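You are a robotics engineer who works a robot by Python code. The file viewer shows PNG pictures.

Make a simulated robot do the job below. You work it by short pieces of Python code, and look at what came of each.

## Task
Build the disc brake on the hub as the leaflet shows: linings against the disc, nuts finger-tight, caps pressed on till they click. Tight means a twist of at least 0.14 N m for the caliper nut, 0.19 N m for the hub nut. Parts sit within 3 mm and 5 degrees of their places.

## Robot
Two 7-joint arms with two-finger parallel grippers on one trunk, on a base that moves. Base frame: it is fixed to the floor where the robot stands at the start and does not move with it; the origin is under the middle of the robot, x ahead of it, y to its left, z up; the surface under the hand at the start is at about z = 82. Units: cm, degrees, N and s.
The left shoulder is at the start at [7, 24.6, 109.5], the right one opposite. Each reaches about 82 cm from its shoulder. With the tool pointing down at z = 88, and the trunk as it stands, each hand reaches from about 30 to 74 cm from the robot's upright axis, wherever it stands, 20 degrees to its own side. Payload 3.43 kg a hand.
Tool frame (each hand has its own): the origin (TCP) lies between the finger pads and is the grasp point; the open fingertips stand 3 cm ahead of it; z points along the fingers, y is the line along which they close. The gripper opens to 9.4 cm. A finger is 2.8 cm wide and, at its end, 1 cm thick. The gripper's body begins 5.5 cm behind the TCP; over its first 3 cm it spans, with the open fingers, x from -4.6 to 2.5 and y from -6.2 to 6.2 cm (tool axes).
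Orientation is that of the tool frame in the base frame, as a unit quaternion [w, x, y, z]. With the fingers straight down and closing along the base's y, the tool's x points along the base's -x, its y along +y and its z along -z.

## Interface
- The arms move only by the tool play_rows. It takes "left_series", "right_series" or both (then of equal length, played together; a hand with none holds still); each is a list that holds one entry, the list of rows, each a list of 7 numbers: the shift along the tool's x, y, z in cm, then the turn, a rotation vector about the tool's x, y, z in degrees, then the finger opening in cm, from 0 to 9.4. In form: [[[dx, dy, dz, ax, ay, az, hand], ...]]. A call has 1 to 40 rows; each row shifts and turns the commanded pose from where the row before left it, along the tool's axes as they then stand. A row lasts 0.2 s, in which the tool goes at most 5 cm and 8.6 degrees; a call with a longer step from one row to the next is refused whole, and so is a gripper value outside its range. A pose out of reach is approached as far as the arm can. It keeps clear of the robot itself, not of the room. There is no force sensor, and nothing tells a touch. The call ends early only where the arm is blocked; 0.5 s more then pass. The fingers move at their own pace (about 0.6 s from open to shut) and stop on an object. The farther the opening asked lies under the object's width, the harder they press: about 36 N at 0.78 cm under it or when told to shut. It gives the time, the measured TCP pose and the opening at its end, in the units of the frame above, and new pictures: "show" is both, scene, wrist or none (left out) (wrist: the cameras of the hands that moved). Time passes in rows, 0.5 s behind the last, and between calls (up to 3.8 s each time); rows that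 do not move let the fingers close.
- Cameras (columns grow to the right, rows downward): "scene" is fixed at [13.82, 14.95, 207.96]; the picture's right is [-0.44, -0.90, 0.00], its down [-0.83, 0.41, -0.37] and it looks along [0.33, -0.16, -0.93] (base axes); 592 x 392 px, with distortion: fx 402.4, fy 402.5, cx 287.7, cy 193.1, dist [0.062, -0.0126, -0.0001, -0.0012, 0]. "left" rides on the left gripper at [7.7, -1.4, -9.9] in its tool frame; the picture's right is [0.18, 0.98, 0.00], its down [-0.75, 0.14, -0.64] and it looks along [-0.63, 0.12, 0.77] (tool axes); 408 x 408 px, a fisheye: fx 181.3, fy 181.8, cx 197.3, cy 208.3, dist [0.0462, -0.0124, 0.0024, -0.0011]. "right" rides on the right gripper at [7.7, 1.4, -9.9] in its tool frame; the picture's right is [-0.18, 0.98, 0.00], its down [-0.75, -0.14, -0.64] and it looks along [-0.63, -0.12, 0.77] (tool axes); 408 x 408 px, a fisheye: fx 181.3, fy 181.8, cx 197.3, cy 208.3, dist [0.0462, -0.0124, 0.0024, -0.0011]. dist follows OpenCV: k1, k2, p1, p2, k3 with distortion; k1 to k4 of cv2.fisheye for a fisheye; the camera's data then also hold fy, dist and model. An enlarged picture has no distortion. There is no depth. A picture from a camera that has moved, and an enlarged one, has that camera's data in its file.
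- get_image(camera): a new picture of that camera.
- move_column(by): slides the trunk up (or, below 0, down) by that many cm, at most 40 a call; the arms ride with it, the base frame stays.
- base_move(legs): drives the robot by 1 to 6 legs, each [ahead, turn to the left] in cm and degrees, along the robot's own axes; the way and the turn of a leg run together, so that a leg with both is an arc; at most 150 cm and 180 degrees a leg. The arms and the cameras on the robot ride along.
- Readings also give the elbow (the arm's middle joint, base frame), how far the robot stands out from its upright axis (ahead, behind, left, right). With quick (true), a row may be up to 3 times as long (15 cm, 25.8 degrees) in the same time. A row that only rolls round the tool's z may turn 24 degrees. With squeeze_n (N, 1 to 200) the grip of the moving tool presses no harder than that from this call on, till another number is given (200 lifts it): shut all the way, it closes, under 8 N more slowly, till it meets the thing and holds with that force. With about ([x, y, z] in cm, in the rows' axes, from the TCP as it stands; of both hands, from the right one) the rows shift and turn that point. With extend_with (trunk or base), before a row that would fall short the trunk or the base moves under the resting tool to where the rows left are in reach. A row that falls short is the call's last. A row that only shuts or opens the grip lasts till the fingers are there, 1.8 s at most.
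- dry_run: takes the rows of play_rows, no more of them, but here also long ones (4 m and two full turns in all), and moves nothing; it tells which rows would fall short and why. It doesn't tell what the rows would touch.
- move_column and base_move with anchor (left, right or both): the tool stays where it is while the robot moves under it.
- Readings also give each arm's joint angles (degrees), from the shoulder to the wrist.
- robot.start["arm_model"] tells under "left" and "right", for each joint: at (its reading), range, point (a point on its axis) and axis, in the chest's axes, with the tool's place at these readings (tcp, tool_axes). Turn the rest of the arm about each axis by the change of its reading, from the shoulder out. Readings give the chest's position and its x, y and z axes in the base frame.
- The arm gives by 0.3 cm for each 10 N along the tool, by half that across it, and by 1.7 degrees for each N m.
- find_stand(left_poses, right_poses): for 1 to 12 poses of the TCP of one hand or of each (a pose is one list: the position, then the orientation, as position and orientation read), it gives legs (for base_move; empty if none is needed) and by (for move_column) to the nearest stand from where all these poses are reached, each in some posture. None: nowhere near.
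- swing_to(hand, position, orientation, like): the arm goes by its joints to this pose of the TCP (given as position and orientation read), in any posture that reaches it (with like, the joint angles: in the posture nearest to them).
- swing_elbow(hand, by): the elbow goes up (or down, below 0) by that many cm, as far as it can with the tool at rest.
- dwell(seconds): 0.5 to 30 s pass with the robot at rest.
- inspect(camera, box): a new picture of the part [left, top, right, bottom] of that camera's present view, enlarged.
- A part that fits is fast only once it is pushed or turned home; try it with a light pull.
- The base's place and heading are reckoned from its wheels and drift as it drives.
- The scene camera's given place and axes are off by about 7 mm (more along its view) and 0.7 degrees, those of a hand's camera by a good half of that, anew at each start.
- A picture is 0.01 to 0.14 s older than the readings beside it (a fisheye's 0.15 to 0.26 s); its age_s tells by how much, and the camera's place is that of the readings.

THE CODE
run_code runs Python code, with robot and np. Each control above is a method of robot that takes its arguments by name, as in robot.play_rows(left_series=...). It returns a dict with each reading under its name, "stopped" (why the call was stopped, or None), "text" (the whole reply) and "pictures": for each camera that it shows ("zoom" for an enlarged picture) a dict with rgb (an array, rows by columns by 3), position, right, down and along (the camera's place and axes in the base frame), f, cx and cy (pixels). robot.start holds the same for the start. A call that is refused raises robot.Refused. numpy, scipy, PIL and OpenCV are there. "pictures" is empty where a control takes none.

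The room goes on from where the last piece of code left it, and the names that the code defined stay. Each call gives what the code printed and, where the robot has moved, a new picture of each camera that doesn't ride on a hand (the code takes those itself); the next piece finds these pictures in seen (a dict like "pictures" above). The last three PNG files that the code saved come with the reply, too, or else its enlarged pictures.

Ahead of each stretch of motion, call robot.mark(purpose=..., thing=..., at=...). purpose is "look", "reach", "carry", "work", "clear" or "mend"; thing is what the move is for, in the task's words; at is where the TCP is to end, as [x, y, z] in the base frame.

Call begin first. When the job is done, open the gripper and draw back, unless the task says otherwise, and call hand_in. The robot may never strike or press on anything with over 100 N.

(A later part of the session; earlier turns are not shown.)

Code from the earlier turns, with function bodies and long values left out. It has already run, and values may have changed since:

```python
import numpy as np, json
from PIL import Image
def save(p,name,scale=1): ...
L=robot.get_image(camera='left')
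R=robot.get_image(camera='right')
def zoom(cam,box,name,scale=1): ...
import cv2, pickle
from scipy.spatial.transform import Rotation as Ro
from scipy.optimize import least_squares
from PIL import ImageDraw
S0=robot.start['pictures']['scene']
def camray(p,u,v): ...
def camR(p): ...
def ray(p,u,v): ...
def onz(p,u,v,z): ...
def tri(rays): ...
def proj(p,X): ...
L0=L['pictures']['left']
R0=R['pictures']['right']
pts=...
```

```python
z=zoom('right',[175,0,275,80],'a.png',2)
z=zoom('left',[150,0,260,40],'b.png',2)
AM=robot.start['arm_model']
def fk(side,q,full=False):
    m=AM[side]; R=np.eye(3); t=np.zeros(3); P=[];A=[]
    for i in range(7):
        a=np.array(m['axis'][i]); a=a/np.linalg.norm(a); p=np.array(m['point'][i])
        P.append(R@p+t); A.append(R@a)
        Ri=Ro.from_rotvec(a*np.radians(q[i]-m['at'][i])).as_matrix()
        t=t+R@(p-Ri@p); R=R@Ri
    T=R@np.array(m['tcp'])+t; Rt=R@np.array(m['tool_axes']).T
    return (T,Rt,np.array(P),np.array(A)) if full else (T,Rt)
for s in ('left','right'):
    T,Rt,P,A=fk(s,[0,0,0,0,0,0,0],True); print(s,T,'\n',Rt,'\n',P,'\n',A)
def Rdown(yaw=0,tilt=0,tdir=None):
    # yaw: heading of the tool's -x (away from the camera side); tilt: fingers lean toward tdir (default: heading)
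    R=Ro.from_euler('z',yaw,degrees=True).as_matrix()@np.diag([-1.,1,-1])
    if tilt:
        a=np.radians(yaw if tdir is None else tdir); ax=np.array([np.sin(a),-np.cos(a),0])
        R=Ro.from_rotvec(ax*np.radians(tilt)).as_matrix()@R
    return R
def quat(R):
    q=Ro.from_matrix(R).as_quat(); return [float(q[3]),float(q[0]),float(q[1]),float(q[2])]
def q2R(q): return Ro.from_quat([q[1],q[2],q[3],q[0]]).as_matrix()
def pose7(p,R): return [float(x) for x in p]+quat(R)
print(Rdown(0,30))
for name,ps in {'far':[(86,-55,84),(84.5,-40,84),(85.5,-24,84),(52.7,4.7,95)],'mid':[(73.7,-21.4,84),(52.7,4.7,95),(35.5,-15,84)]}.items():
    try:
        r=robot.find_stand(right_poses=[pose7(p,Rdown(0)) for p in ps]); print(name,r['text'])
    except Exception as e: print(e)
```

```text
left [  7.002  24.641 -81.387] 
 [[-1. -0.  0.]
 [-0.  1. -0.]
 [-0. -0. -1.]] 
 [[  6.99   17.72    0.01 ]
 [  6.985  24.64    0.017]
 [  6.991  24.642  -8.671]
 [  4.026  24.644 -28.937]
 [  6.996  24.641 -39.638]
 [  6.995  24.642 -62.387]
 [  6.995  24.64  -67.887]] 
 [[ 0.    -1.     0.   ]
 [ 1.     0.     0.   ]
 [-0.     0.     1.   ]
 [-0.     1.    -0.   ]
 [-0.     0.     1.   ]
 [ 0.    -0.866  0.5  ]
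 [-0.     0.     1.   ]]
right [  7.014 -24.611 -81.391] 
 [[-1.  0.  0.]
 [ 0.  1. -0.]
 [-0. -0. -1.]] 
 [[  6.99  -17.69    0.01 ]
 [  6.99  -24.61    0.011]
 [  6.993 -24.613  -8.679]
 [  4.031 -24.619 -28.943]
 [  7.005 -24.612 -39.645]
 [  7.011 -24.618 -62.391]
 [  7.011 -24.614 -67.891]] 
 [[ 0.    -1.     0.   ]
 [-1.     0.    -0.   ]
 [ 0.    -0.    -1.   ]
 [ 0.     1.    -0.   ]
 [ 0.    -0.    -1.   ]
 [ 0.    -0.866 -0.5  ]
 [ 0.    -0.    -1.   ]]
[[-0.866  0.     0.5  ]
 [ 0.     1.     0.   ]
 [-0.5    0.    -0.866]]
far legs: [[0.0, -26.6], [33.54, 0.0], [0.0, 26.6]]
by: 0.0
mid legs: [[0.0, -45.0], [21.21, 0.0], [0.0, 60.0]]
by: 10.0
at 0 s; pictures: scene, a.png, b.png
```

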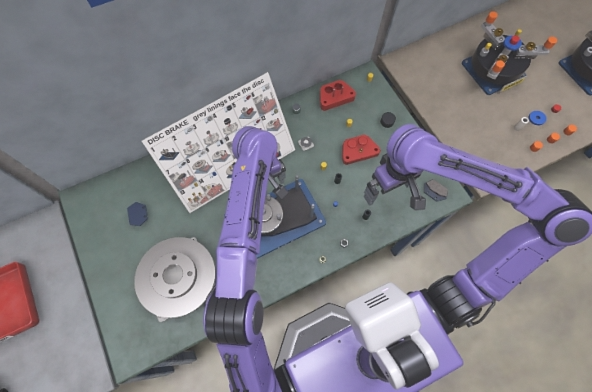

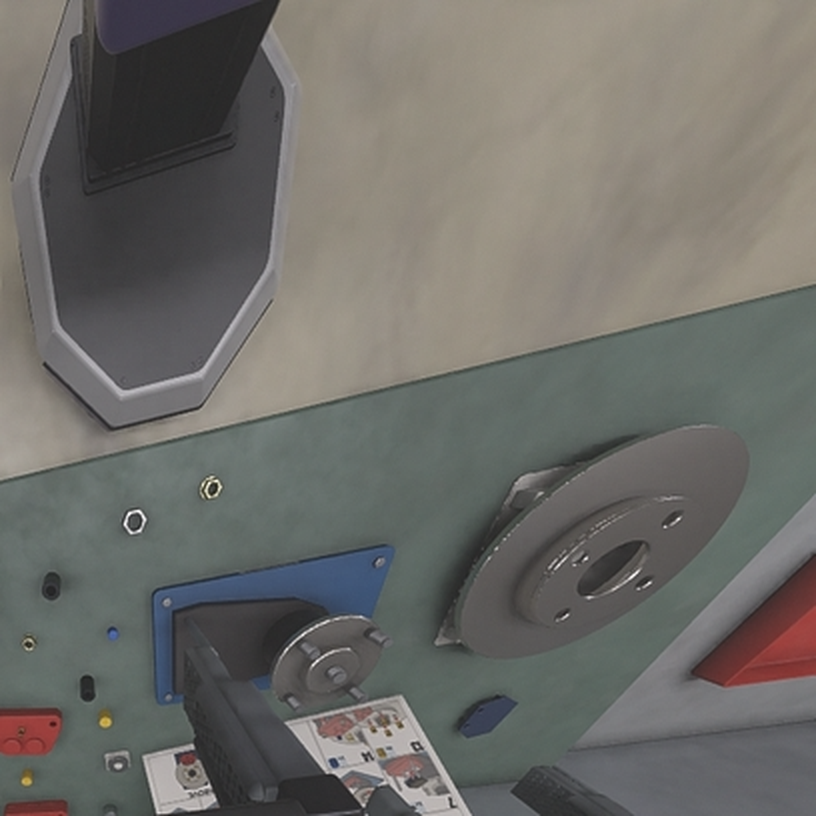

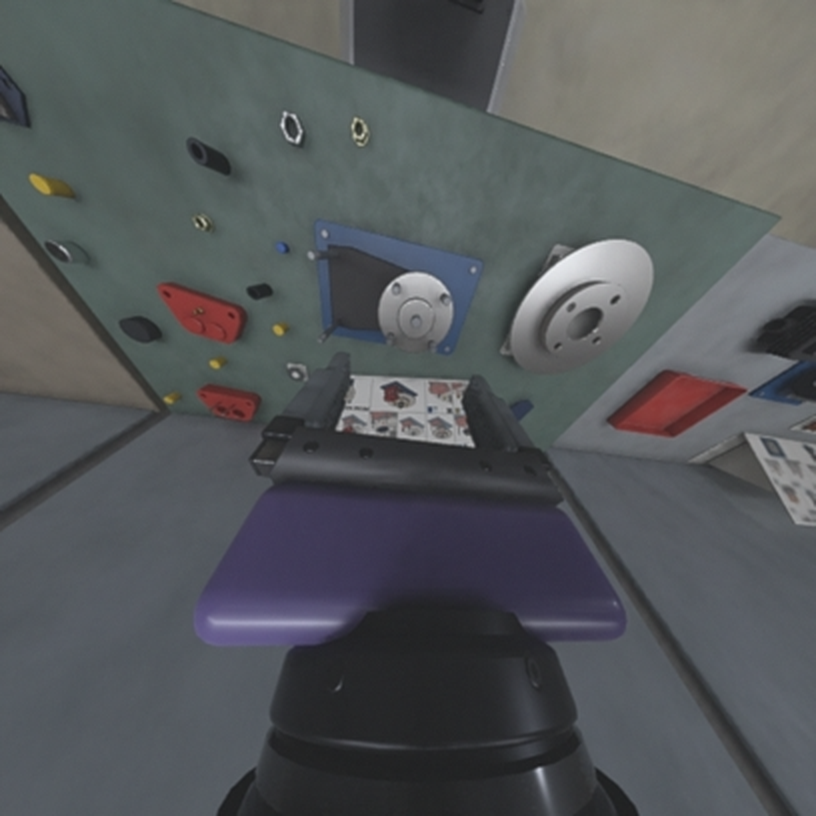

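```python
def full(cam):
    return robot.get_image(camera=cam)['pictures'][cam]
def look(cam,X,size,base=None):
    # enlarged picture round the world point X, covering +-size cm
    b=base if base is not None else full(cam)
    X=np.array(X,float); d=X-b['position']; d/=np.linalg.norm(d); e1=np.cross(d,[0.3,0.5,0.1]); e1/=np.linalg.norm(e1); e2=np.cross(d,e1)
    P=np.array([X+size*(np.cos(a)*e1+np.sin(a)*e2) for a in np.linspace(0,6.28,16)])
    uv=proj(b,P); H,W=b['rgb'].shape[:2]
    lo=np.floor(uv.min(0)); hi=np.ceil(uv.max(0))
    box=[int(max(0,lo[0])),int(max(0,lo[1])),int(min(W,hi[0])),int(min(H,hi[1]))]
    z=robot.inspect(camera=cam,box=box)['pictures']['zoom']; z['cam']=cam; return z
def remap(p,P):
    uv=proj(p,P.reshape(-1,3)).astype(np.float32).reshape(P.shape[0],P.shape[1],2)
    return cv2.remap(p['rgb'].astype(np.uint8),uv[...,0],uv[...,1],cv2.INTER_CUBIC)
def ortho(p,c,half,N=700,step=1.0,gain=1.0,marks=()):
    # top view on the plane z=c[2]; up is +x, left is +y
    s=np.linspace(half,-half,N); Xs,Ys=np.meshgrid(c[0]+s,c[1]+s,indexing='ij')
    im=remap(p,np.dstack([Xs,Ys,np.full_like(Xs,c[2])]))
    if gain!=1: im=(255*(im/255.)**(1/gain)).astype(np.uint8)
    I=Image.fromarray(im); D=ImageDraw.Draw(I,'RGBA'); k=(N-1)/(2*half)
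    if step:
        for x in np.arange(np.ceil((c[0]-half)/step)*step,c[0]+half,step):
            r=(c[0]+half-x)*k; D.line([(0,r),(N,r)],fill=(255,255,0,45)); D.text((2,r-10),'%g'%round(x,2),fill=(255,255,0))
        for y in np.arange(np.ceil((c[1]-half)/step)*step,c[1]+half,step):
            u=(c[1]+half-y)*k; D.line([(u,0),(u,N)],fill=(255,255,0,45)); D.text((u+2,2),'%g'%round(y,2),fill=(255,255,0))
    for m in marks:
        u=(c[1]+half-m[1])*k; v=(c[0]+half-m[0])*k; r=m[2]*k; D.ellipse([u-r,v-r,u+r,v+r],outline=(0,255,0,200))
    return I
def virt(p,X,half,N=700,up=(0,0,1.)):
    # re-aimed pinhole view centred on X, +-half cm there
    X=np.array(X,float); o=np.array(p['position'],float); d=X-o; dist=np.linalg.norm(d); d/=dist
    r=np.cross(d,up); r/=np.linalg.norm(r); dn=np.cross(d,r); f=(N/2)*dist/half
    u,v=np.meshgrid((np.arange(N)-(N-1)/2)/f,(np.arange(N)-(N-1)/2)/f)
    P=o+(d+u[...,None]*r+v[...,None]*dn)*dist
    return dict(rgb=remap(p,P),position=o,right=r,down=dn,along=d,f=f,cx=(N-1)/2,cy=(N-1)/2)
def img(p,gain=1.0):
    im=p['rgb'].astype(np.uint8)
    if gain!=1: im=(255*(im/255.)**(1/gain)).astype(np.uint8)
    return Image.fromarray(im)
def hcat(ims,name):
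    W=sum(i.width for i in ims); H=max(i.height for i in ims); I=Image.new('RGB',(W,H)); x=0
    for i in ims: I.paste(i,(x,0)); x+=i.width
    I.save(name)
zl=look('left',[52.7,4.7,92],7,L0); zr=look('right',[52.7,4.7,92],7,R0); zs=look('scene',[52,-3,90],13,S0)
print(zl['f'],zl['rgb'].shape,zr['f'],zs['f'])
vl=virt(zl,[52.7,4.7,92],7,up=(1,0,0)); vr=virt(zr,[52.7,4.7,92],7)
hcat([img(vl,1.3),img(vr,1.3)],'a.png')
zl2=look('left',[52.7,-8,88],11,L0); vl2=virt(zl2,[52.7,-8,88],11)
hcat([img(vl2,1.5),img(virt(zs,[52,-3,90],13),1.5)],'b.png')
```

```text
761.9 (408, 408, 3) 877.3 1883.0
at 0 s; pictures: a.png, b.png
```

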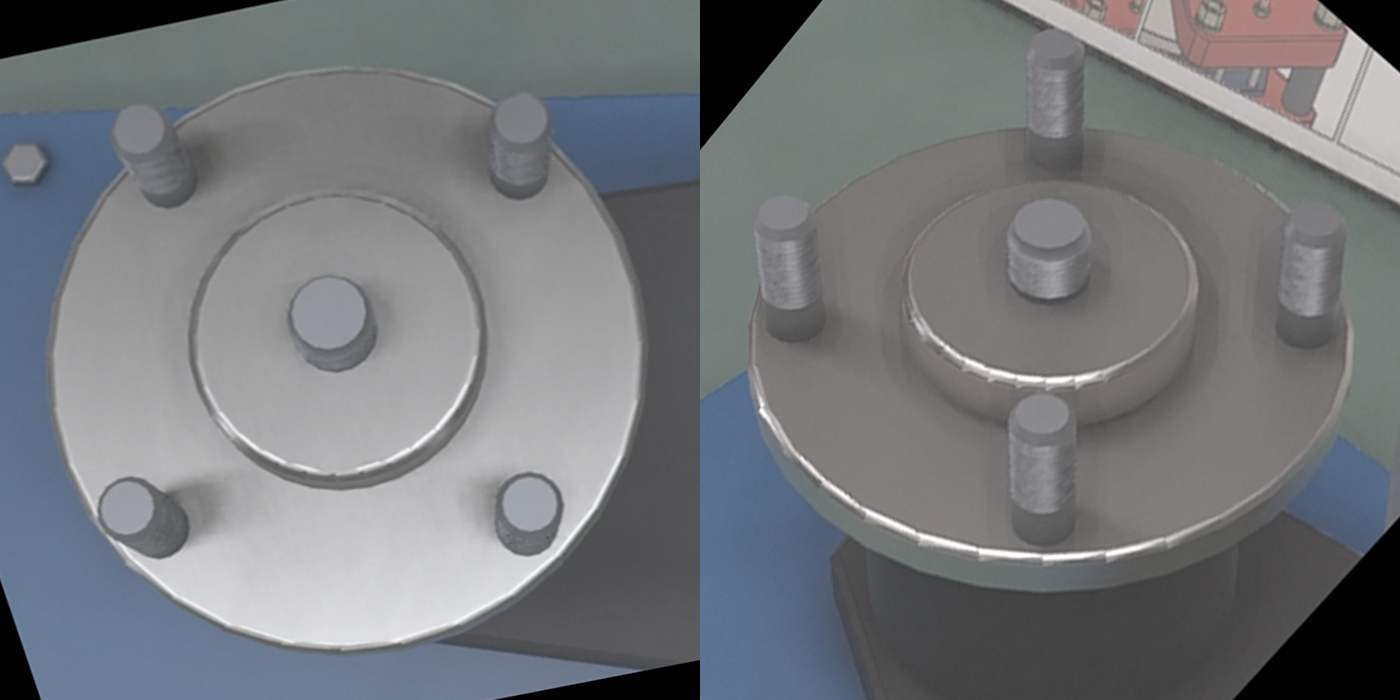

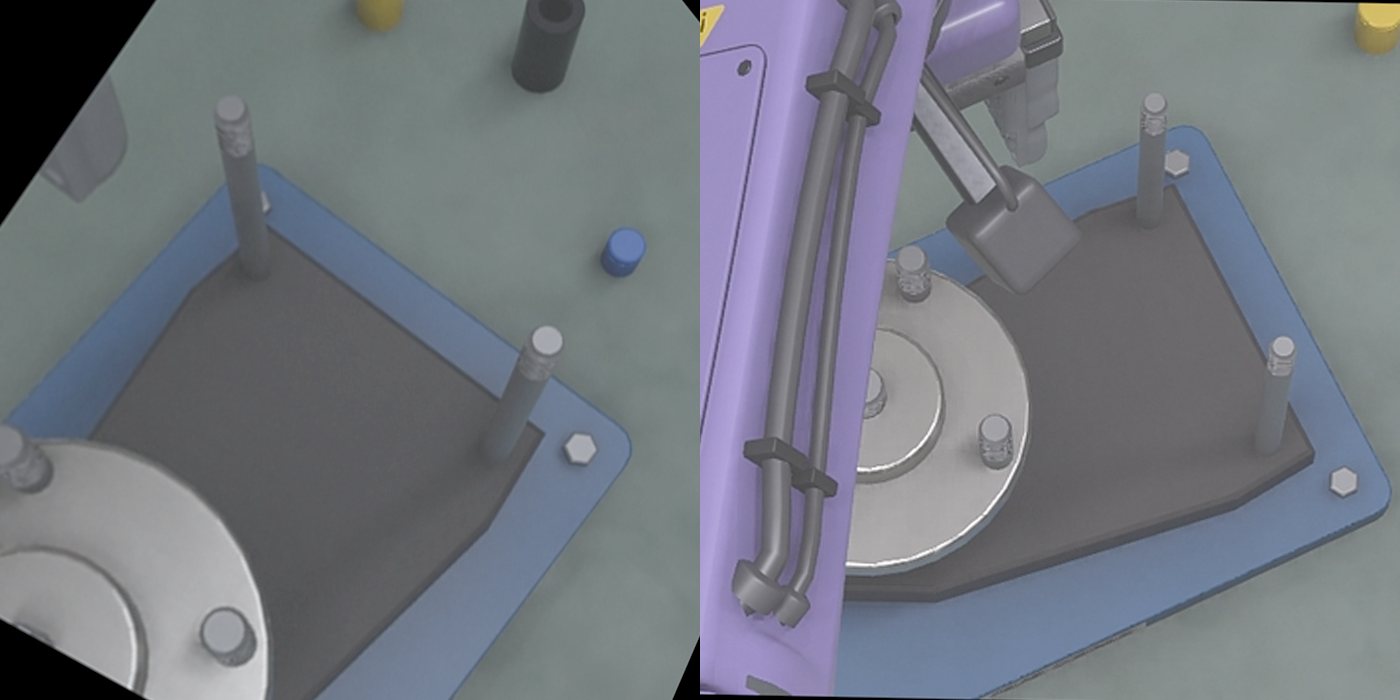

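```python
vs=virt(zs,[52,-3,90],13)
F={'spindle':((329,313),(1050-700,222)),'wFL':((139,128),(1055-700,46)),'wFR':((523,117),(1315-700,220)),'wNL':((125,505),(783-700,214)),'wNR':((531,502),(1042-700,417)),
'spigot':((336,332),(1049-700,281)),'flange':((347,358),(1050-700,338))}
H0={}
for k,(l,r) in F.items():
    X,e=tri([ray(vl,*l),ray(vr,*r)]); H0[k]=X; print(k,X,np.round(e,2))
for k,(l,s) in {'cF':((230,109),(1155-700,103)),'cN':((547,341),(1283-700,347)),'cFb':((254,265),(1149-700,217)),'cNb':((499,448),(1269-700,445)),'bolt':((579,448),(1344-700,481)),'wNR':((224,631),(995-700,427))}.items():
    X,e=tri([ray(vl2,*l),ray(vs,*s)]); H0[k+'_s']=X; print(k,X,np.round(e,2))
zr2=look('right',[48,-10,86],8,R0); vr2=virt(zr2,[48,-10,86],8)
zd=look('left',[49.5,36,86],15,L0); zd2=look('right',[49.5,36,86],15,R0); zd3=look('scene',[49.5,36,86],15,S0)
vd=virt(zd,[49.5,36,86],15); vd2=virt(zd2,[49.5,36,86],15); vd3=virt(zd3,[49.5,36,86],15)
hcat([img(vd,1.3),img(vd2,1.3)],'a.png'); hcat([img(vd3,1.3),img(vr2,1.5)],'b.png')
```

```text
spindle [52.599  4.73  95.55 ] [0.11 0.11]
wFL [56.173  8.294 95.648] [0.07 0.07]
wFR [56.175  1.19  95.691] [0.09 0.09]
wNL [49.113  8.358 95.567] [0.04 0.04]
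wNR [49.114  1.225 95.54 ] [0.08 0.08]
spigot [52.64   4.762 93.916] [0.08 0.08]
flange [52.51   4.649 92.474] [0.12 0.12]
cF [58.044 -9.861 94.235] [0.35 0.35]
cN [ 47.587 -10.283  92.741] [0.01 0.01]
cFb [ 60.184 -11.356  76.961] [0.39 0.39]
cNb [ 47.672 -10.547  80.552] [0.07 0.07]
bolt [ 45.405 -12.858  79.14 ] [0.09 0.09]
wNR [49.014  0.936 94.193] [0.36 0.36]
at 0 s; pictures: a.png, b.png
```

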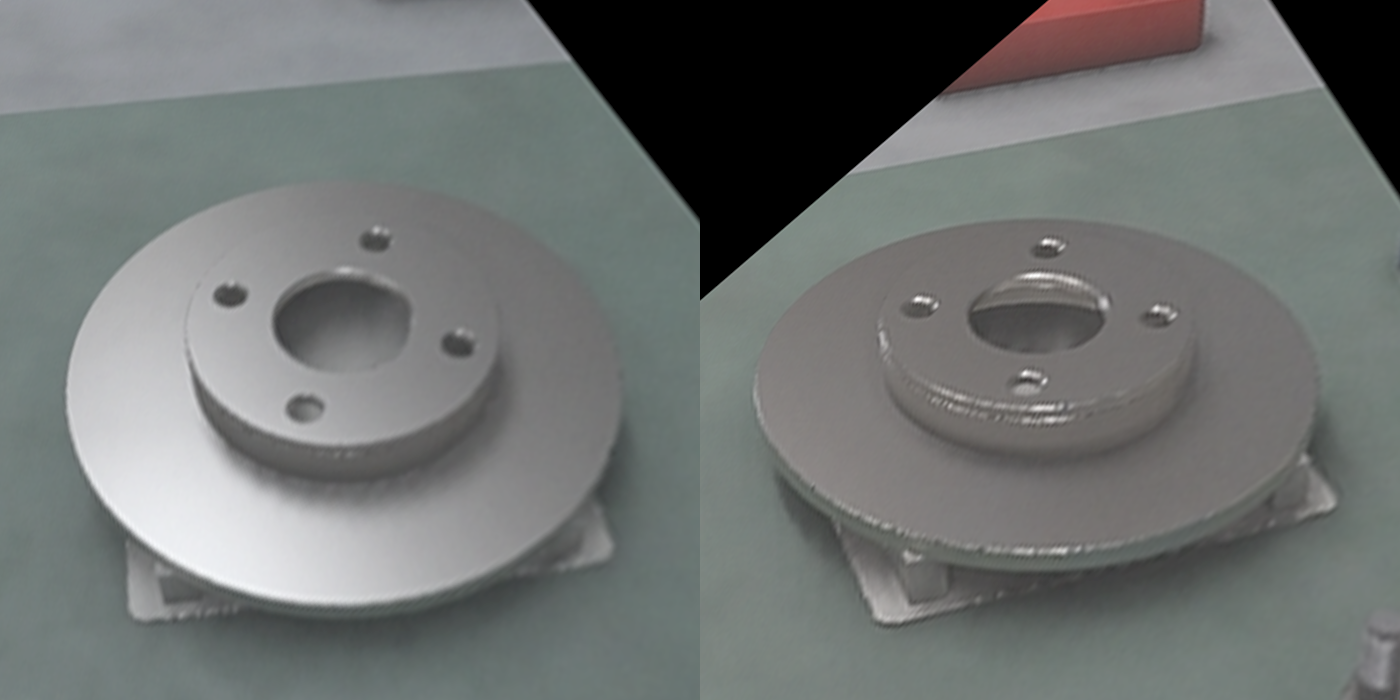

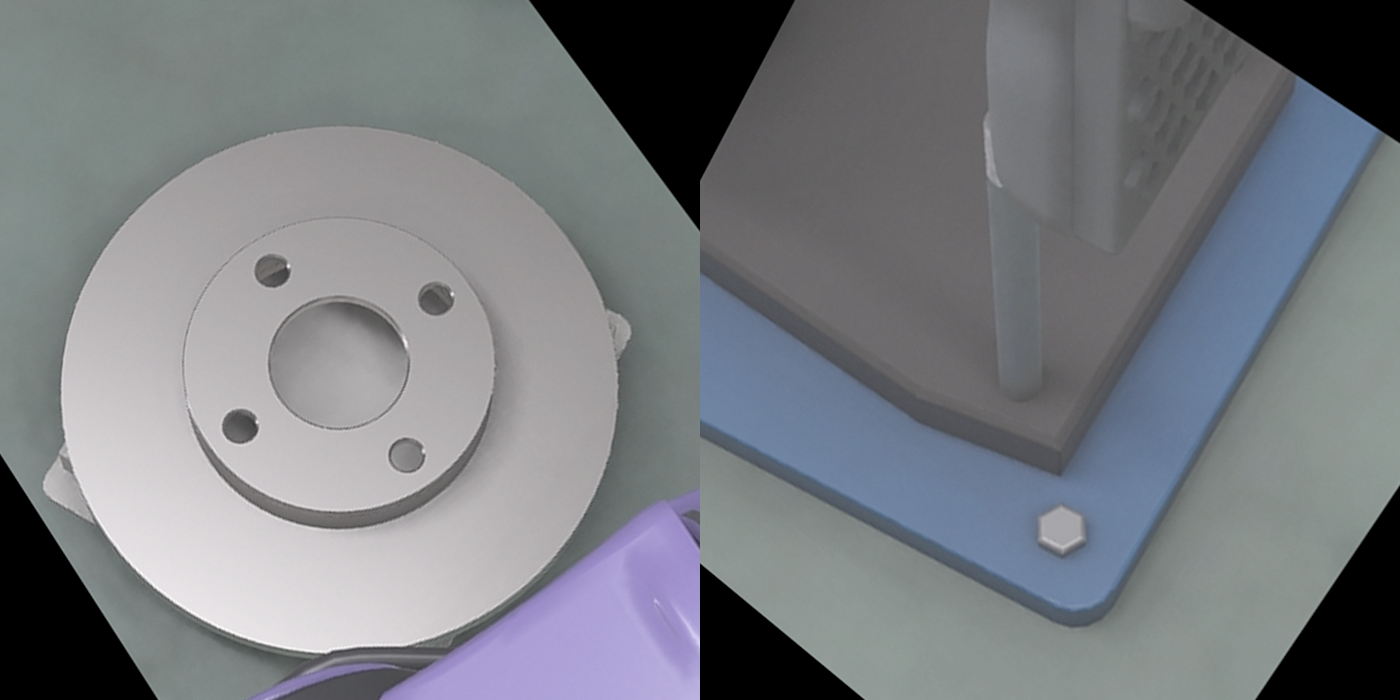

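```python
F={'h1':((375,238),(1047-700,246),(272,270)),'h2':((458,342),(1158-700,314),(436,298)),'h3':((305,407),(1027-700,380),(406,455)),'h4':((230,294),(920-700,305),(240,425))}
for k,(l,r,s) in F.items():
    X,e=tri([ray(vd,*l),ray(vd2,*r)]); X2,e2=tri([ray(vd,*l),ray(vd3,*s)]);X3,e3=tri([ray(vd2,*r),ray(vd3,*s)]); print(k,X,np.round(e,2),X2,X3)
def fitcirc_rays(obs,x0,fix={}):
    # obs: list of (picture,[(u,v)..]); horizontal circle cx,cy,z,r
    names=['x','y','z','r']; free=[i for i in range(4) if names[i] not in fix]; base=np.array(x0,float)
    for k,v in fix.items(): base[names.index(k)]=v
    RS=[ray(p,*uv) for p,uvs in obs for uv in uvs]; O=np.array([a for a,b in RS]); Dd=np.array([b for a,b in RS])
    def f(v):
        x=base.copy(); x[free]=v; P=O+Dd*((x[2]-O[:,2])/Dd[:,2])[:,None]; return np.hypot(P[:,0]-x[0],P[:,1]-x[1])-x[3]
    s=least_squares(f,base[free]); x=base.copy(); x[free]=s.x; return x,float(np.sqrt(np.mean(s.fun**2)))
print('ring',fitcirc_rays([(vd,[(67,395),(345,183),(621,395),(345,605),(150,240),(540,240)]),(vd2,[(55,385),(340,219),(618,385),(340,552)]),(vd3,[(62,390),(340,126),(618,390),(150,590)])],[49.5,36,86,12]))
print('hat',fitcirc_rays([(vd,[(186,335),(497,335),(345,446)]),(vd2,[(178,325),(340,408),(498,325)]),(vd3,[(184,365),(340,217),(495,365),(340,511)])],[49.5,36,88,6.6]))
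for uv in [(178,625),(638,505)]: print(onz(vd2,*uv,81.3))
for uv in [(128,618),(615,557)]: print(onz(vd,*uv,81.3))
for uv in [(42,490),(632,325)]: print(onz(vd3,*uv,81.3))
za=look('right',[41,27,83],5,R0); zb=look('right',[58,27,83],5,R0); zc=look('left',[41,27,83],5,L0); ze=look('left',[58,27,83],5,L0)
hcat([img(virt(za,[41,27,83],5),1.5),img(virt(zb,[58,27,83],5),1.5)],'a.png');hcat([img(virt(zc,[41,27,83],5),1.5),img(virt(ze,[58,27,83],5),1.5)],'b.png')
```

```text
h1 [51.25  40.765 87.957] [0.1 0.1] [50.826 40.414 87.97 ] [50.569 40.177 88.397]
h2 [53.621 33.915 88.175] [0.05 0.05] [53.191 33.713 88.158] [52.997 33.523 88.474]
h3 [47.029 31.659 87.975] [0.12 0.12] [46.659 31.454 87.79 ] [46.377 31.168 88.422]
h4 [44.603 38.308 87.904] [0.13 0.13] [44.257 38.123 87.683] [44.009 37.818 88.317]
ring (array([48.866, 36.024, 85.255, 11.942]), 0.3569211402241335)
hat (array([48.748, 35.763, 88.085,  6.513]), 0.32225373287022335)
[39.108 27.243 81.3  ]
[59.271 27.326 81.3  ]
[39.24  27.133 81.3  ]
[59.411 27.102 81.3  ]
[38.43  45.111 81.3  ]
[58.276 26.538 81.3  ]
at 0 s; pictures: a.png, b.png
```

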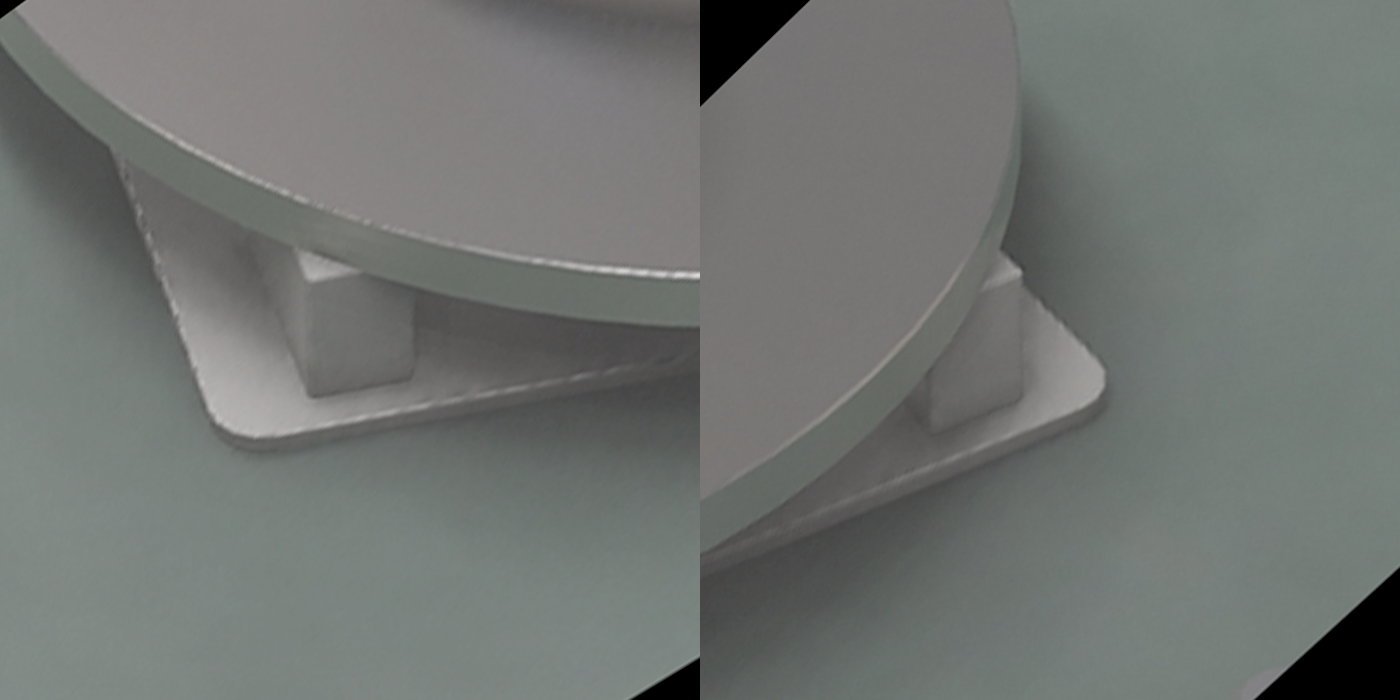

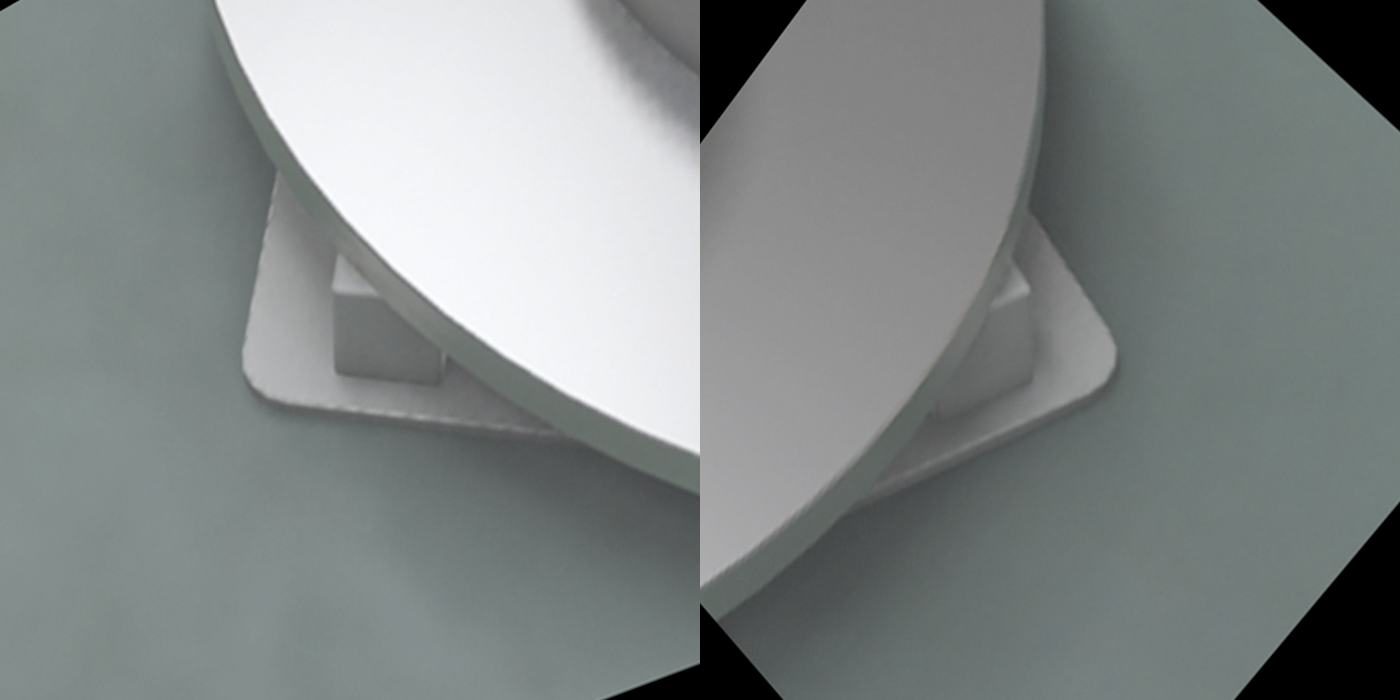

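```python
P0={}
for k,(l,r) in {'pist2':((19,243),(226,390)),'yel4':(None,(226,345)),'yel2':((104,349),(345,455)),'sp1':((159,240),(408,366)),'sp2':((145,111),(371,265))}.items():
    if l is None: print(k,onz(R0,r[0]/2-.25,r[1]/2-.25,84.3)); continue
    X,e=tri([ray(L0,l[0]/2-.25,l[1]/2-.25),ray(R0,r[0]/2-.25,r[1]/2-.25)]); print(k,X,np.round(e,2))
def virt_pose(base,p,R):
    x,y,h=base; Rz=Ro.from_euler('z',-h,degrees=True).as_matrix()
    return Rz@(np.array(p,float)-[x,y,0]),Rz@R
def ik(side,p,R,chest=(0,0,109.43),n=12,q0=None,seed=0):
    rg=np.array(AM[side]['range']); rs=np.random.RandomState(seed); out=[]
    pc=np.array(p)-chest
    def f(q):
        T,Rt=fk(side,q); return np.r_[T-pc,20*Ro.from_matrix(R.T@Rt).as_rotvec()]
    for i in range(n):
        s=np.array(q0 if q0 is not None else AM[side]['at'],float) if i==0 else rs.uniform(rg[:,0],rg[:,1])
        r=least_squares(f,np.clip(s,rg[:,0]+1,rg[:,1]-1),bounds=(rg[:,0]+.5,rg[:,1]-.5),max_nfev=60)
        if r.cost<1e-3: out.append(r.x)
    return out
import time
def reach(base,side,p,R):
    p2,R2=virt_pose(base,p,R)
    r=robot.find_stand(**{side+'_poses':[pose7(p2,R2)]})
    return r['text'].replace('\n',' ')
T={'washer':(73.7,-21.4,85),'hubnut':(35.5,-15.2,84.5),'dust':(67.8,-51,85),'cal_lo':(83.5,-40,89),'pist1':(86,-24,86),'pist2':(54,-55,86),'padR':(37.7,-51,84.6),'hub':(52.6,4.75,98),'bore':(52.6,-5.5,89.5),'sp2':(40.3,-26,86)}
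t=time.time()
for base in [(8,0,25),(9,0,30)]:
    print(base)
    for k,p in T.items(): print('  ',k,reach(base,'right',p,Rdown(0)))
print(time.time()-t)
```

```text
pist2 [ 55.899 -55.562  82.241] [0.22 0.22]
yel4 [ 47.21  -50.404  84.3  ]
yel2 [ 73.323 -38.744  83.616] [0.1 0.1]
sp1 [ 55.69  -24.229  85.217] [0.12 0.12]
sp2 [ 40.295 -26.309  84.821] [0.16 0.16]
(8, 0, 25)
   washer legs: [] by: 0.0
   hubnut legs: [[-15.0, 0.0]] by: 0.0
   dust legs: [[0.0, -90.0], [7.5, 0.0], [0.0, 90.0]] by: 0.0
   cal_lo legs: [[0.0, -63.4], [16.77, 0.0], [0.0, 63.4]] by: 0.0
   pist1 legs: [[15.0, 0.0]] by: 0.0
   pist2 legs: [] by: 0.0
   padR legs: [] by: 0.0
   hub legs: [] by: 0.0
   bore legs: [] by: 0.0
   sp2 legs: [[0.0, -45.0], [-10.61, 0.0], [0.0, 45.0]] by: 0.0
(9, 0, 30)
   washer legs: [] by: 0.0
   hubnut legs: [[0.0, -26.6], [-16.77, 0.0], [0.0, 26.6]] by: 0.0
   dust legs: [[0.0, -90.0], [7.5, 0.0], [0.0, 90.0]] by: 0.0
   cal_lo legs: [[0.0, -45.0], [10.61, 0.0], [0.0, 45.0]] by: 0.0
   pist1 legs: [[0.0, -45.0], [10.61, 0.0], [0.0, 45.0]] by: 0.0
   pist2 legs: [] by: 0.0
   padR legs: [] by: 0.0
   hub legs: [] by: 0.0
   bore legs: [] by: 0.0
   sp2 legs: [[0.0, -45.0], [-10.61, 0.0], [0.0, 45.0]] by: 0.0
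4.706208944320679
at 0 s; pictures: scene
```

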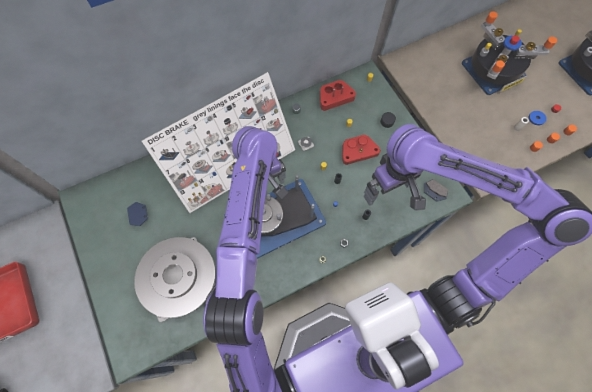

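```python
ST=dict(robot.start)
def meas(side,r=None):
    r=r or ST; return np.array(r[side+'_position'],float), q2R(r[side+'_orientation'])
CMD={s:[meas(s)[0],meas(s)[1],9.4] for s in ('left','right')}
def rows_from(p0,R0_,path):
    rows=[]; p,R=np.array(p0,float),R0_
    for (q,Q,g) in path:
        d=R.T@(np.array(q,float)-p); a=np.degrees(Ro.from_matrix(R.T@Q).as_rotvec())
        rows.append([float(x) for x in d]+[float(x) for x in a]+[float(g)]); p,R=np.array(q,float),Q
    return rows
def dry(side,wps,verbose=True):
    rows=rows_from(CMD[side][0],CMD[side][1],[(w[0],w[1],w[2] if len(w)>2 else CMD[side][2]) for w in wps])
    r=robot.dry_run(**{side+'_series':[rows]})
    return r
for p in [(66,-24.6,85),(68,-24.6,85),(69,-24.6,85),(70,-24.6,85),(25,-24.6,85),(20,-28,85),(17,-28,85),(22,-15,85),(26,-8,85)]:
    r=dry('right',[((p[0],p[1],97),Rdown(0)),(p,Rdown(0))]); print(p,r['text'])
print(r.keys())
```

```text
(66, -24.6, 85) every row is in reach
(68, -24.6, 85) every row is in reach
(69, -24.6, 85) every row is in reach
(70, -24.6, 85) right hand would fall short: row 1, 2 (row 1: the arm is stretched; short by 0.7 cm and 0.0 degrees; no clear posture reaches the last pose from here; it does with the base 10.0 cm ahead and 0.0 to the left; it does with the tool turned by [21.0, -21.0, 0.0] degrees about the base axes; with extend_with the robot looks for a place from which the rows are in reach)
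(25, -24.6, 85) right hand would fall short: row 1, 2 (row 1: joint 4 at its end (1 is at the shoulder); short by 8.0 cm and 0.0 degrees; the last pose is in reach with the trunk moved by 15.0 cm; with extend_with the robot looks for a place from which the rows are in reach)
(20, -28, 85) right hand would fall short: row 1, 2 (row 1: joint 4 at its end (1 is at the shoulder); short by 11.9 cm and 0.0 degrees; the last pose is in reach with the trunk moved by -30.0 cm; with extend_with the robot looks for a place from which the rows are in reach)
(17, -28, 85) right hand would fall short: row 1, 2 (row 1: joint 4 at its end (1 is at the shoulder); short by 14.0 cm and 0.0 degrees; no clear posture reaches the last pose from here; it does with the base -10.0 cm ahead and 0.0 to the left and the trunk moved by 15.0; with extend_with the robot looks for a place from which the rows are in reach)
(22, -15, 85) right hand would fall short: row 1, 2 (row 1: joint 4 at its end (1 is at the shoulder); short by 9.4 cm and 0.0 degrees; the last pose is in reach with the trunk moved by 15.0 cm; with extend_with the robot looks for a place from which the rows are in reach)
(26, -8, 85) every row is in reach
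dict_keys(['stopped', 'text', 'every row is in reach', 'pictures'])
at 0 s; pictures: scene
```

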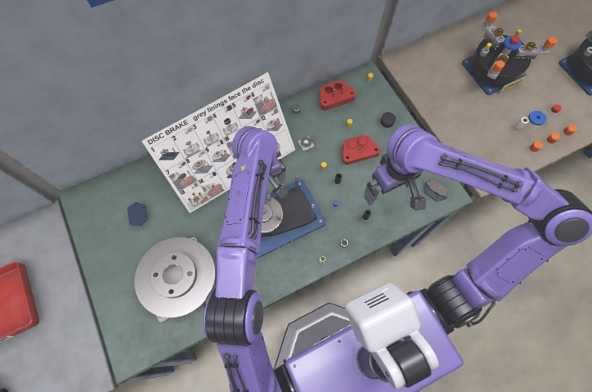

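```python
def pair(X,half,cams=('scene','right'),N=460,gain=1.4,bases=None):
    out=[]
    for c in cams:
        b={'scene':S0,'left':L0,'right':R0}[c] if bases is None else bases[c]
        z=look(c,X,half*1.3,b); out.append(virt(z,X,half,N))
    return out
A=pair([73.7,-21.4,82.5],4,('scene','right','left')); hcat([img(v,1.4) for v in A],'a.png')
B=pair([35.5,-15.2,82],3,('scene','right','left')); hcat([img(v,1.4) for v in B],'b.png')
C=pair([68,-51.5,82.5],4,('scene','left'))+pair([86,-24,82.5],4,('scene',)); hcat([img(v,1.6) for v in C],'c.png')
```

```text
at 0 s; pictures: a.png, b.png, c.png
```

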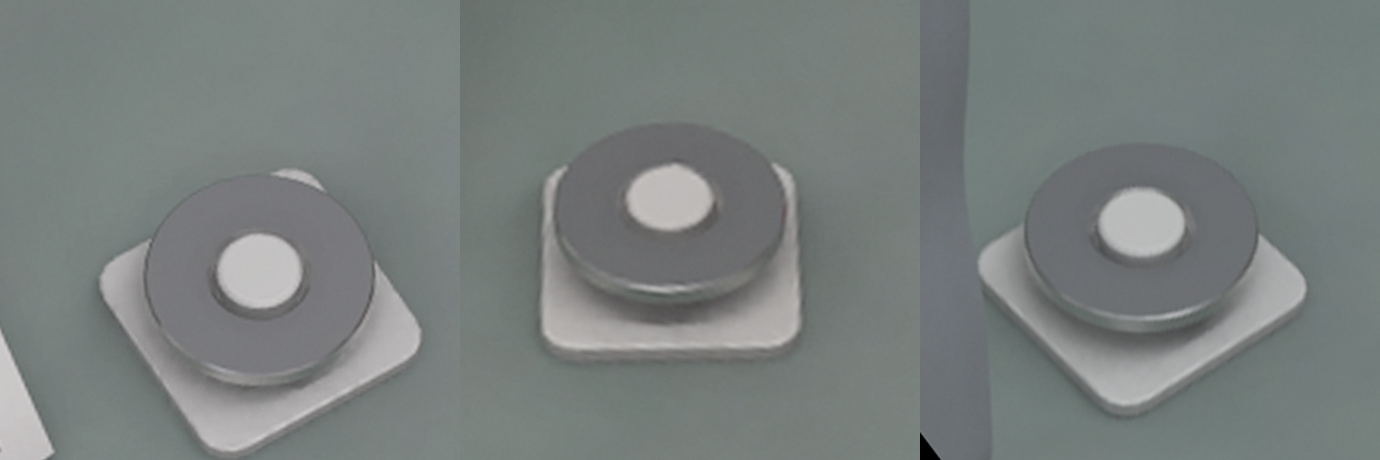

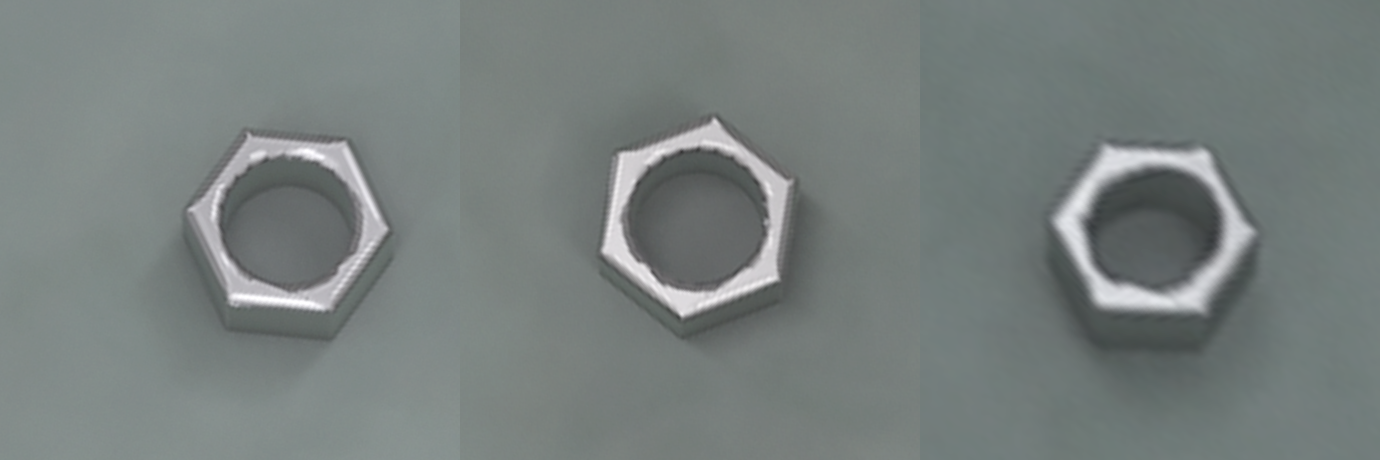

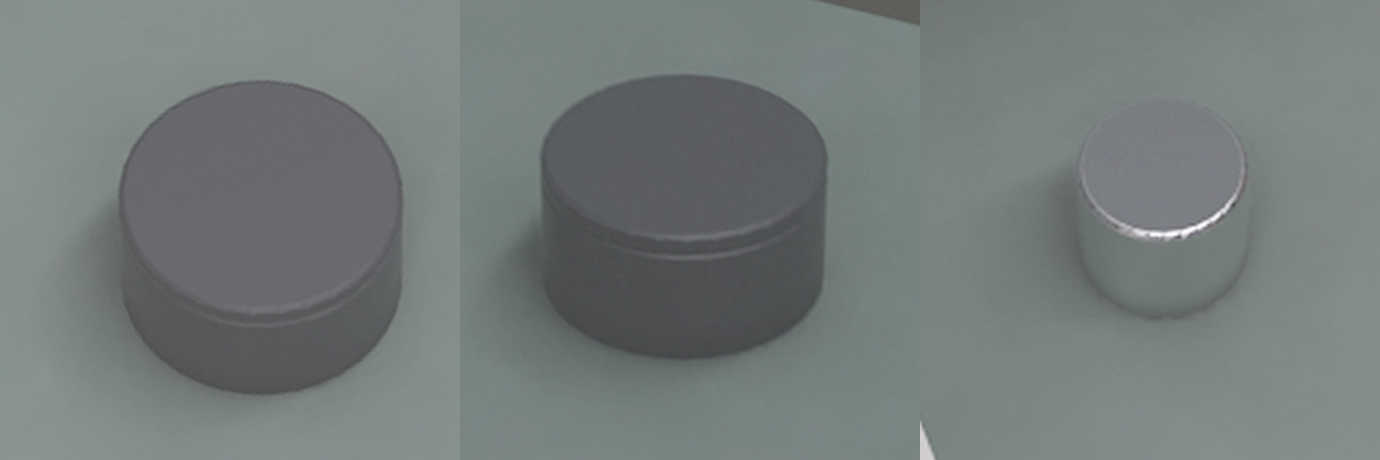

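```python
from scipy.spatial.transform import Slerp
def slerp(Ra,Rb,t): return Ra@Ro.from_rotvec(Ro.from_matrix(Ra.T@Rb).as_rotvec()*t).as_matrix()
def dense(p0,R0_,g0,wps,rad=4.0):
    # wps: (pos,R[,gap]); a gap is ordered as the leg to that waypoint begins; corners are rounded
    P=[np.array(p0,float)]+[np.array(w[0],float) for w in wps]; Rs=[R0_]+[w[1] for w in wps]; G=[g0]
    for w in wps: G.append(w[2] if len(w)>2 and w[2] is not None else G[-1])
    n=len(wps); Ls=[np.linalg.norm(P[i+1]-P[i]) for i in range(n)]
    rads=[rad]*(n+1) if np.isscalar(rad) else [0]+list(rad)+[0]
    out=[]
    for i in range(n):
        for t in np.linspace(0,1,200,endpoint=(i==n-1)):
            p=P[i]+(P[i+1]-P[i])*t
            for j,s in ((i,t*Ls[i]),(i+1,-(1-t)*Ls[i])):
                if 0<j<n:
                    r=min(rads[j],Ls[j-1]/2,Ls[j]/2)
                    if r>1e-6 and abs(s)<r:
                        a=P[j]-(P[j]-P[j-1])/Ls[j-1]*r; b=P[j]+(P[j+1]-P[j])/Ls[j]*r; u=(s+r)/(2*r)
                        p=(1-u)**2*a+2*u*(1-u)*P[j]+u*u*b
            out.append((p,slerp(Rs[i],Rs[i+1],t),G[i+1]))
    return out
def timed(D,v=4.2,w=7.8,n=None):
    c=[0]
    for a,b in zip(D[:-1],D[1:]):
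        c.append(c[-1]+max(np.linalg.norm(b[0]-a[0])/v,np.degrees(Ro.from_matrix(a[1].T@b[1]).magnitude())/w,1e-9))
    c=np.array(c); N=max(1,int(np.ceil(c[-1]+(1.6 if c[-1]>1 else 0.3)))) if n is None else n
    wt=np.array([min(1,(i+1)/2.2,(N-i)/2.6) for i in range(N)]); s=np.cumsum(wt)/wt.sum()*c[-1]
    out=[]
    for x in s:
        k=min(max(np.searchsorted(c,x),1),len(D)-1); t=np.clip((x-c[k-1])/(c[k]-c[k-1]),0,1)
        out.append((D[k-1][0]*(1-t)+D[k][0]*t,slerp(D[k-1][1],D[k][1],t),D[k][2]))
    return out
LOG=[]
def status(r,sides=('left','right')):
    for s in sides:
        p,R=meas(s,r); e=p-CMD[s][0]; a=np.degrees(Ro.from_matrix(R@CMD[s][1].T).as_rotvec())
        print(s,'at',p,'err',e,'rot',a.round(2),'gap',r[s+'_finger_gap'],'q',r[s+'_joint angles'])
    print('t',r.get('clock'),'stopped',r['stopped'],'chest',r.get('chest position'))
def play(paths,quiet=False,**kw):
    global ST
    N=len(next(iter(paths.values())))
    for i in range(0,N,40):
        a={s+'_series':[rows_from(CMD[s][0],CMD[s][1],pa[i:i+40])] for s,pa in paths.items()}
        r=robot.play_rows(**a,**kw); ST=r; LOG.append(r)
        for s,pa in paths.items(): CMD[s]=list(pa[i:i+40][-1])
        if r['stopped']: print('STOPPED',r['text']); break
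    if not quiet: status(r,tuple(paths))
    return r
def plan(v=4.2,w=7.8,rad=4.0,**W):
    Ds={s:dense(*CMD[s],wp,rad) for s,wp in W.items()}
    N=max(len(timed(D,v,w)) for D in Ds.values())
    return {s:timed(D,v,w,N) for s,D in Ds.items()}
def check(paths):
    a={s+'_series':[rows_from(CMD[s][0],CMD[s][1],pa[:40])] for s,pa in paths.items()}
    r=robot.dry_run(**a); return r
def go(v=4.2,w=7.8,rad=4.0,kw={},force=False,quiet=False,**W):
    paths=plan(v,w,rad,**W); r=check(paths)
    if not r['every row is in reach'] and not force: print('NOT MOVED:',r['text']); raise RuntimeError('reach')
    return play(paths,quiet,**kw)
def grip(side,g,**kw):
    return play({side:[(CMD[side][0],CMD[side][1],g)]},**kw)
def mark(purpose,thing,at): robot.mark(purpose=purpose,thing=thing,at=[round(float(x),2) for x in at])
CAMN={}
for s,p in (('left',L0),('right',R0)):
    t,R=meas(s,robot.start); CAMN[s]=(R.T@(p['position']-t),R.T@camR(p)); print(s,CAMN[s])
def campose(side,t,R): return dict(position=np.array(t)+R@CAMN[side][0],right=(R@CAMN[side][1])[:,0],down=(R@CAMN[side][1])[:,1],along=(R@CAMN[side][1])[:,2],f=181.3,fy=181.8,cx=197.3,cy=208.3,dist=L0['dist'],model='fisheye')
for t,R in [((55,21,96),Rdown(-30,20,-90)),((55,22,96),Rdown(-25,20,-100)),((54,22,96),Rdown(-35,15,-90))]:
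    c=campose('left',t,R); d=np.array([52.6,4.75,95.5])-c['position']; print(c['position'],d,proj(c,[52.6,4.75,95.5]),np.degrees(np.arcsin(-d[2]/np.linalg.norm(d))))
```

```text
left (array([ 7.763, -1.595, -9.833]), array([[ 0.181, -0.754, -0.631],
       [ 0.983,  0.14 ,  0.115],
       [ 0.002, -0.641,  0.767]]))
right (array([ 7.737,  1.476, -9.943]), array([[-0.184, -0.754, -0.631],
       [ 0.983, -0.142, -0.116],
       [-0.002, -0.641,  0.767]]))
[ 47.479  26.713 104.385] [  5.121 -21.963  -8.885] [[ 75.506 192.099]] 21.503497421244962
[ 47.869  27.12  105.08 ] [  4.731 -22.37   -9.58 ] [[ 68.175 184.702]] 22.73294802947216
[ 46.726  27.584 104.684] [  5.874 -22.834  -9.184] [[ 76.277 215.189]] 21.28158830792725
at 0 s; pictures: none, as the robot has not moved
```

```python
def resync(r=None,sides=('left','right')):
    for s in sides:
        p,R=meas(s,r); CMD[s][0]=p; CMD[s][1]=R
def chestpose(r):
    A=np.array(r['chest axes']); return np.array(r['chest position']),np.degrees(np.arctan2(A[0][1],A[0][0]))
def base(legs,**kw):
    global ST
    r=robot.base_move(legs=legs,**kw); ST=r; LOG.append(r); print(r['text']); return r
mark('reach','washer',[73.7,-21.4,85.3])
r=base([[6.5,0]])
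for s in CMD: print(s,meas(s)[0]-CMD[s][0])
```

```text
clock: 1.7
left_position: [58.8, 3.71, 114.95]
left_orientation: [0.001, -0.001, 1.0, 0.001]
left_finger_gap: 9.39
left_joint angles: [149.8, -4.0, 33.5, 66.0, 19.6, -104.4, 65.0]
left_elbow: [30.49, 20.99, 133.2]
right_position: [42.4, -22.52, 120.0]
right_orientation: [0.001, -0.001, 1.0, -0.001]
right_finger_gap: 9.38
right_joint angles: [169.6, 48.8, 49.5, 108.9, 6.5, -128.0, 92.9]
right_elbow: [19.47, -44.96, 129.62]
trunk travel left (down, up): [-67.5, 16.5]
robot x, y, heading: [6.73, -0.17, -0.0]
stands out: [57.9, 27.2, 30.9, 52.8]
chest position: [6.41, 0.05, 109.49]
chest axes: [[1.0, -0.0001, 0.0018], [0.0001, 1.0, 0.0], [-0.0018, 0.0, 1.0]]
left [ 6.41 -0.02  0.03]
right [6.45 0.06 0.09]
at 2 s; pictures: scene
```

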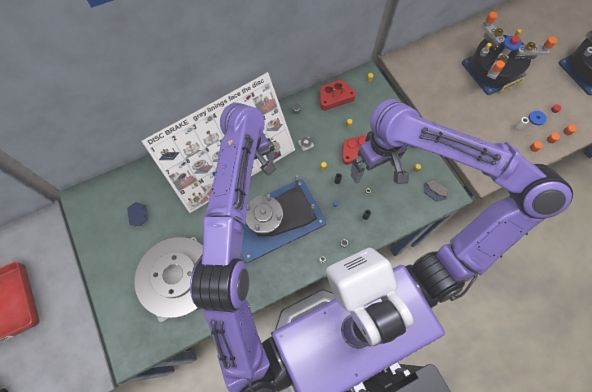

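```python
resync()
S1=full('scene'); L1=full('left'); R1=full('right')
save(L1,'l.png',2); save(R1,'r.png',2)
for k,uv in {'BR':(296,150),'BL':(189,213)}.items(): print(k,onz(S0,*uv,81.4))
for k,uv in {'TR':(268.5,71.5),'TL':(141,139)}.items():
    print(k,[onz(S0,*uv,z).round(1) for z in (95,100,105)])
zoom('scene',[135,65,305,215],'a.png',2)
```

```text
BR [ 71.856 -17.018  81.4  ]
BL [66.625 25.18  81.4  ]
TR [array([ 96.4, -18.6,  95. ]), array([ 92.8, -17.2, 100. ]), array([ 89.1, -15.7, 105. ])]
TL [array([90.6, 28.5, 95. ]), array([ 87.2,  27.9, 100. ]), array([ 83.8,  27.3, 105. ])]
at 2 s; pictures: l.png, r.png, a.png
```

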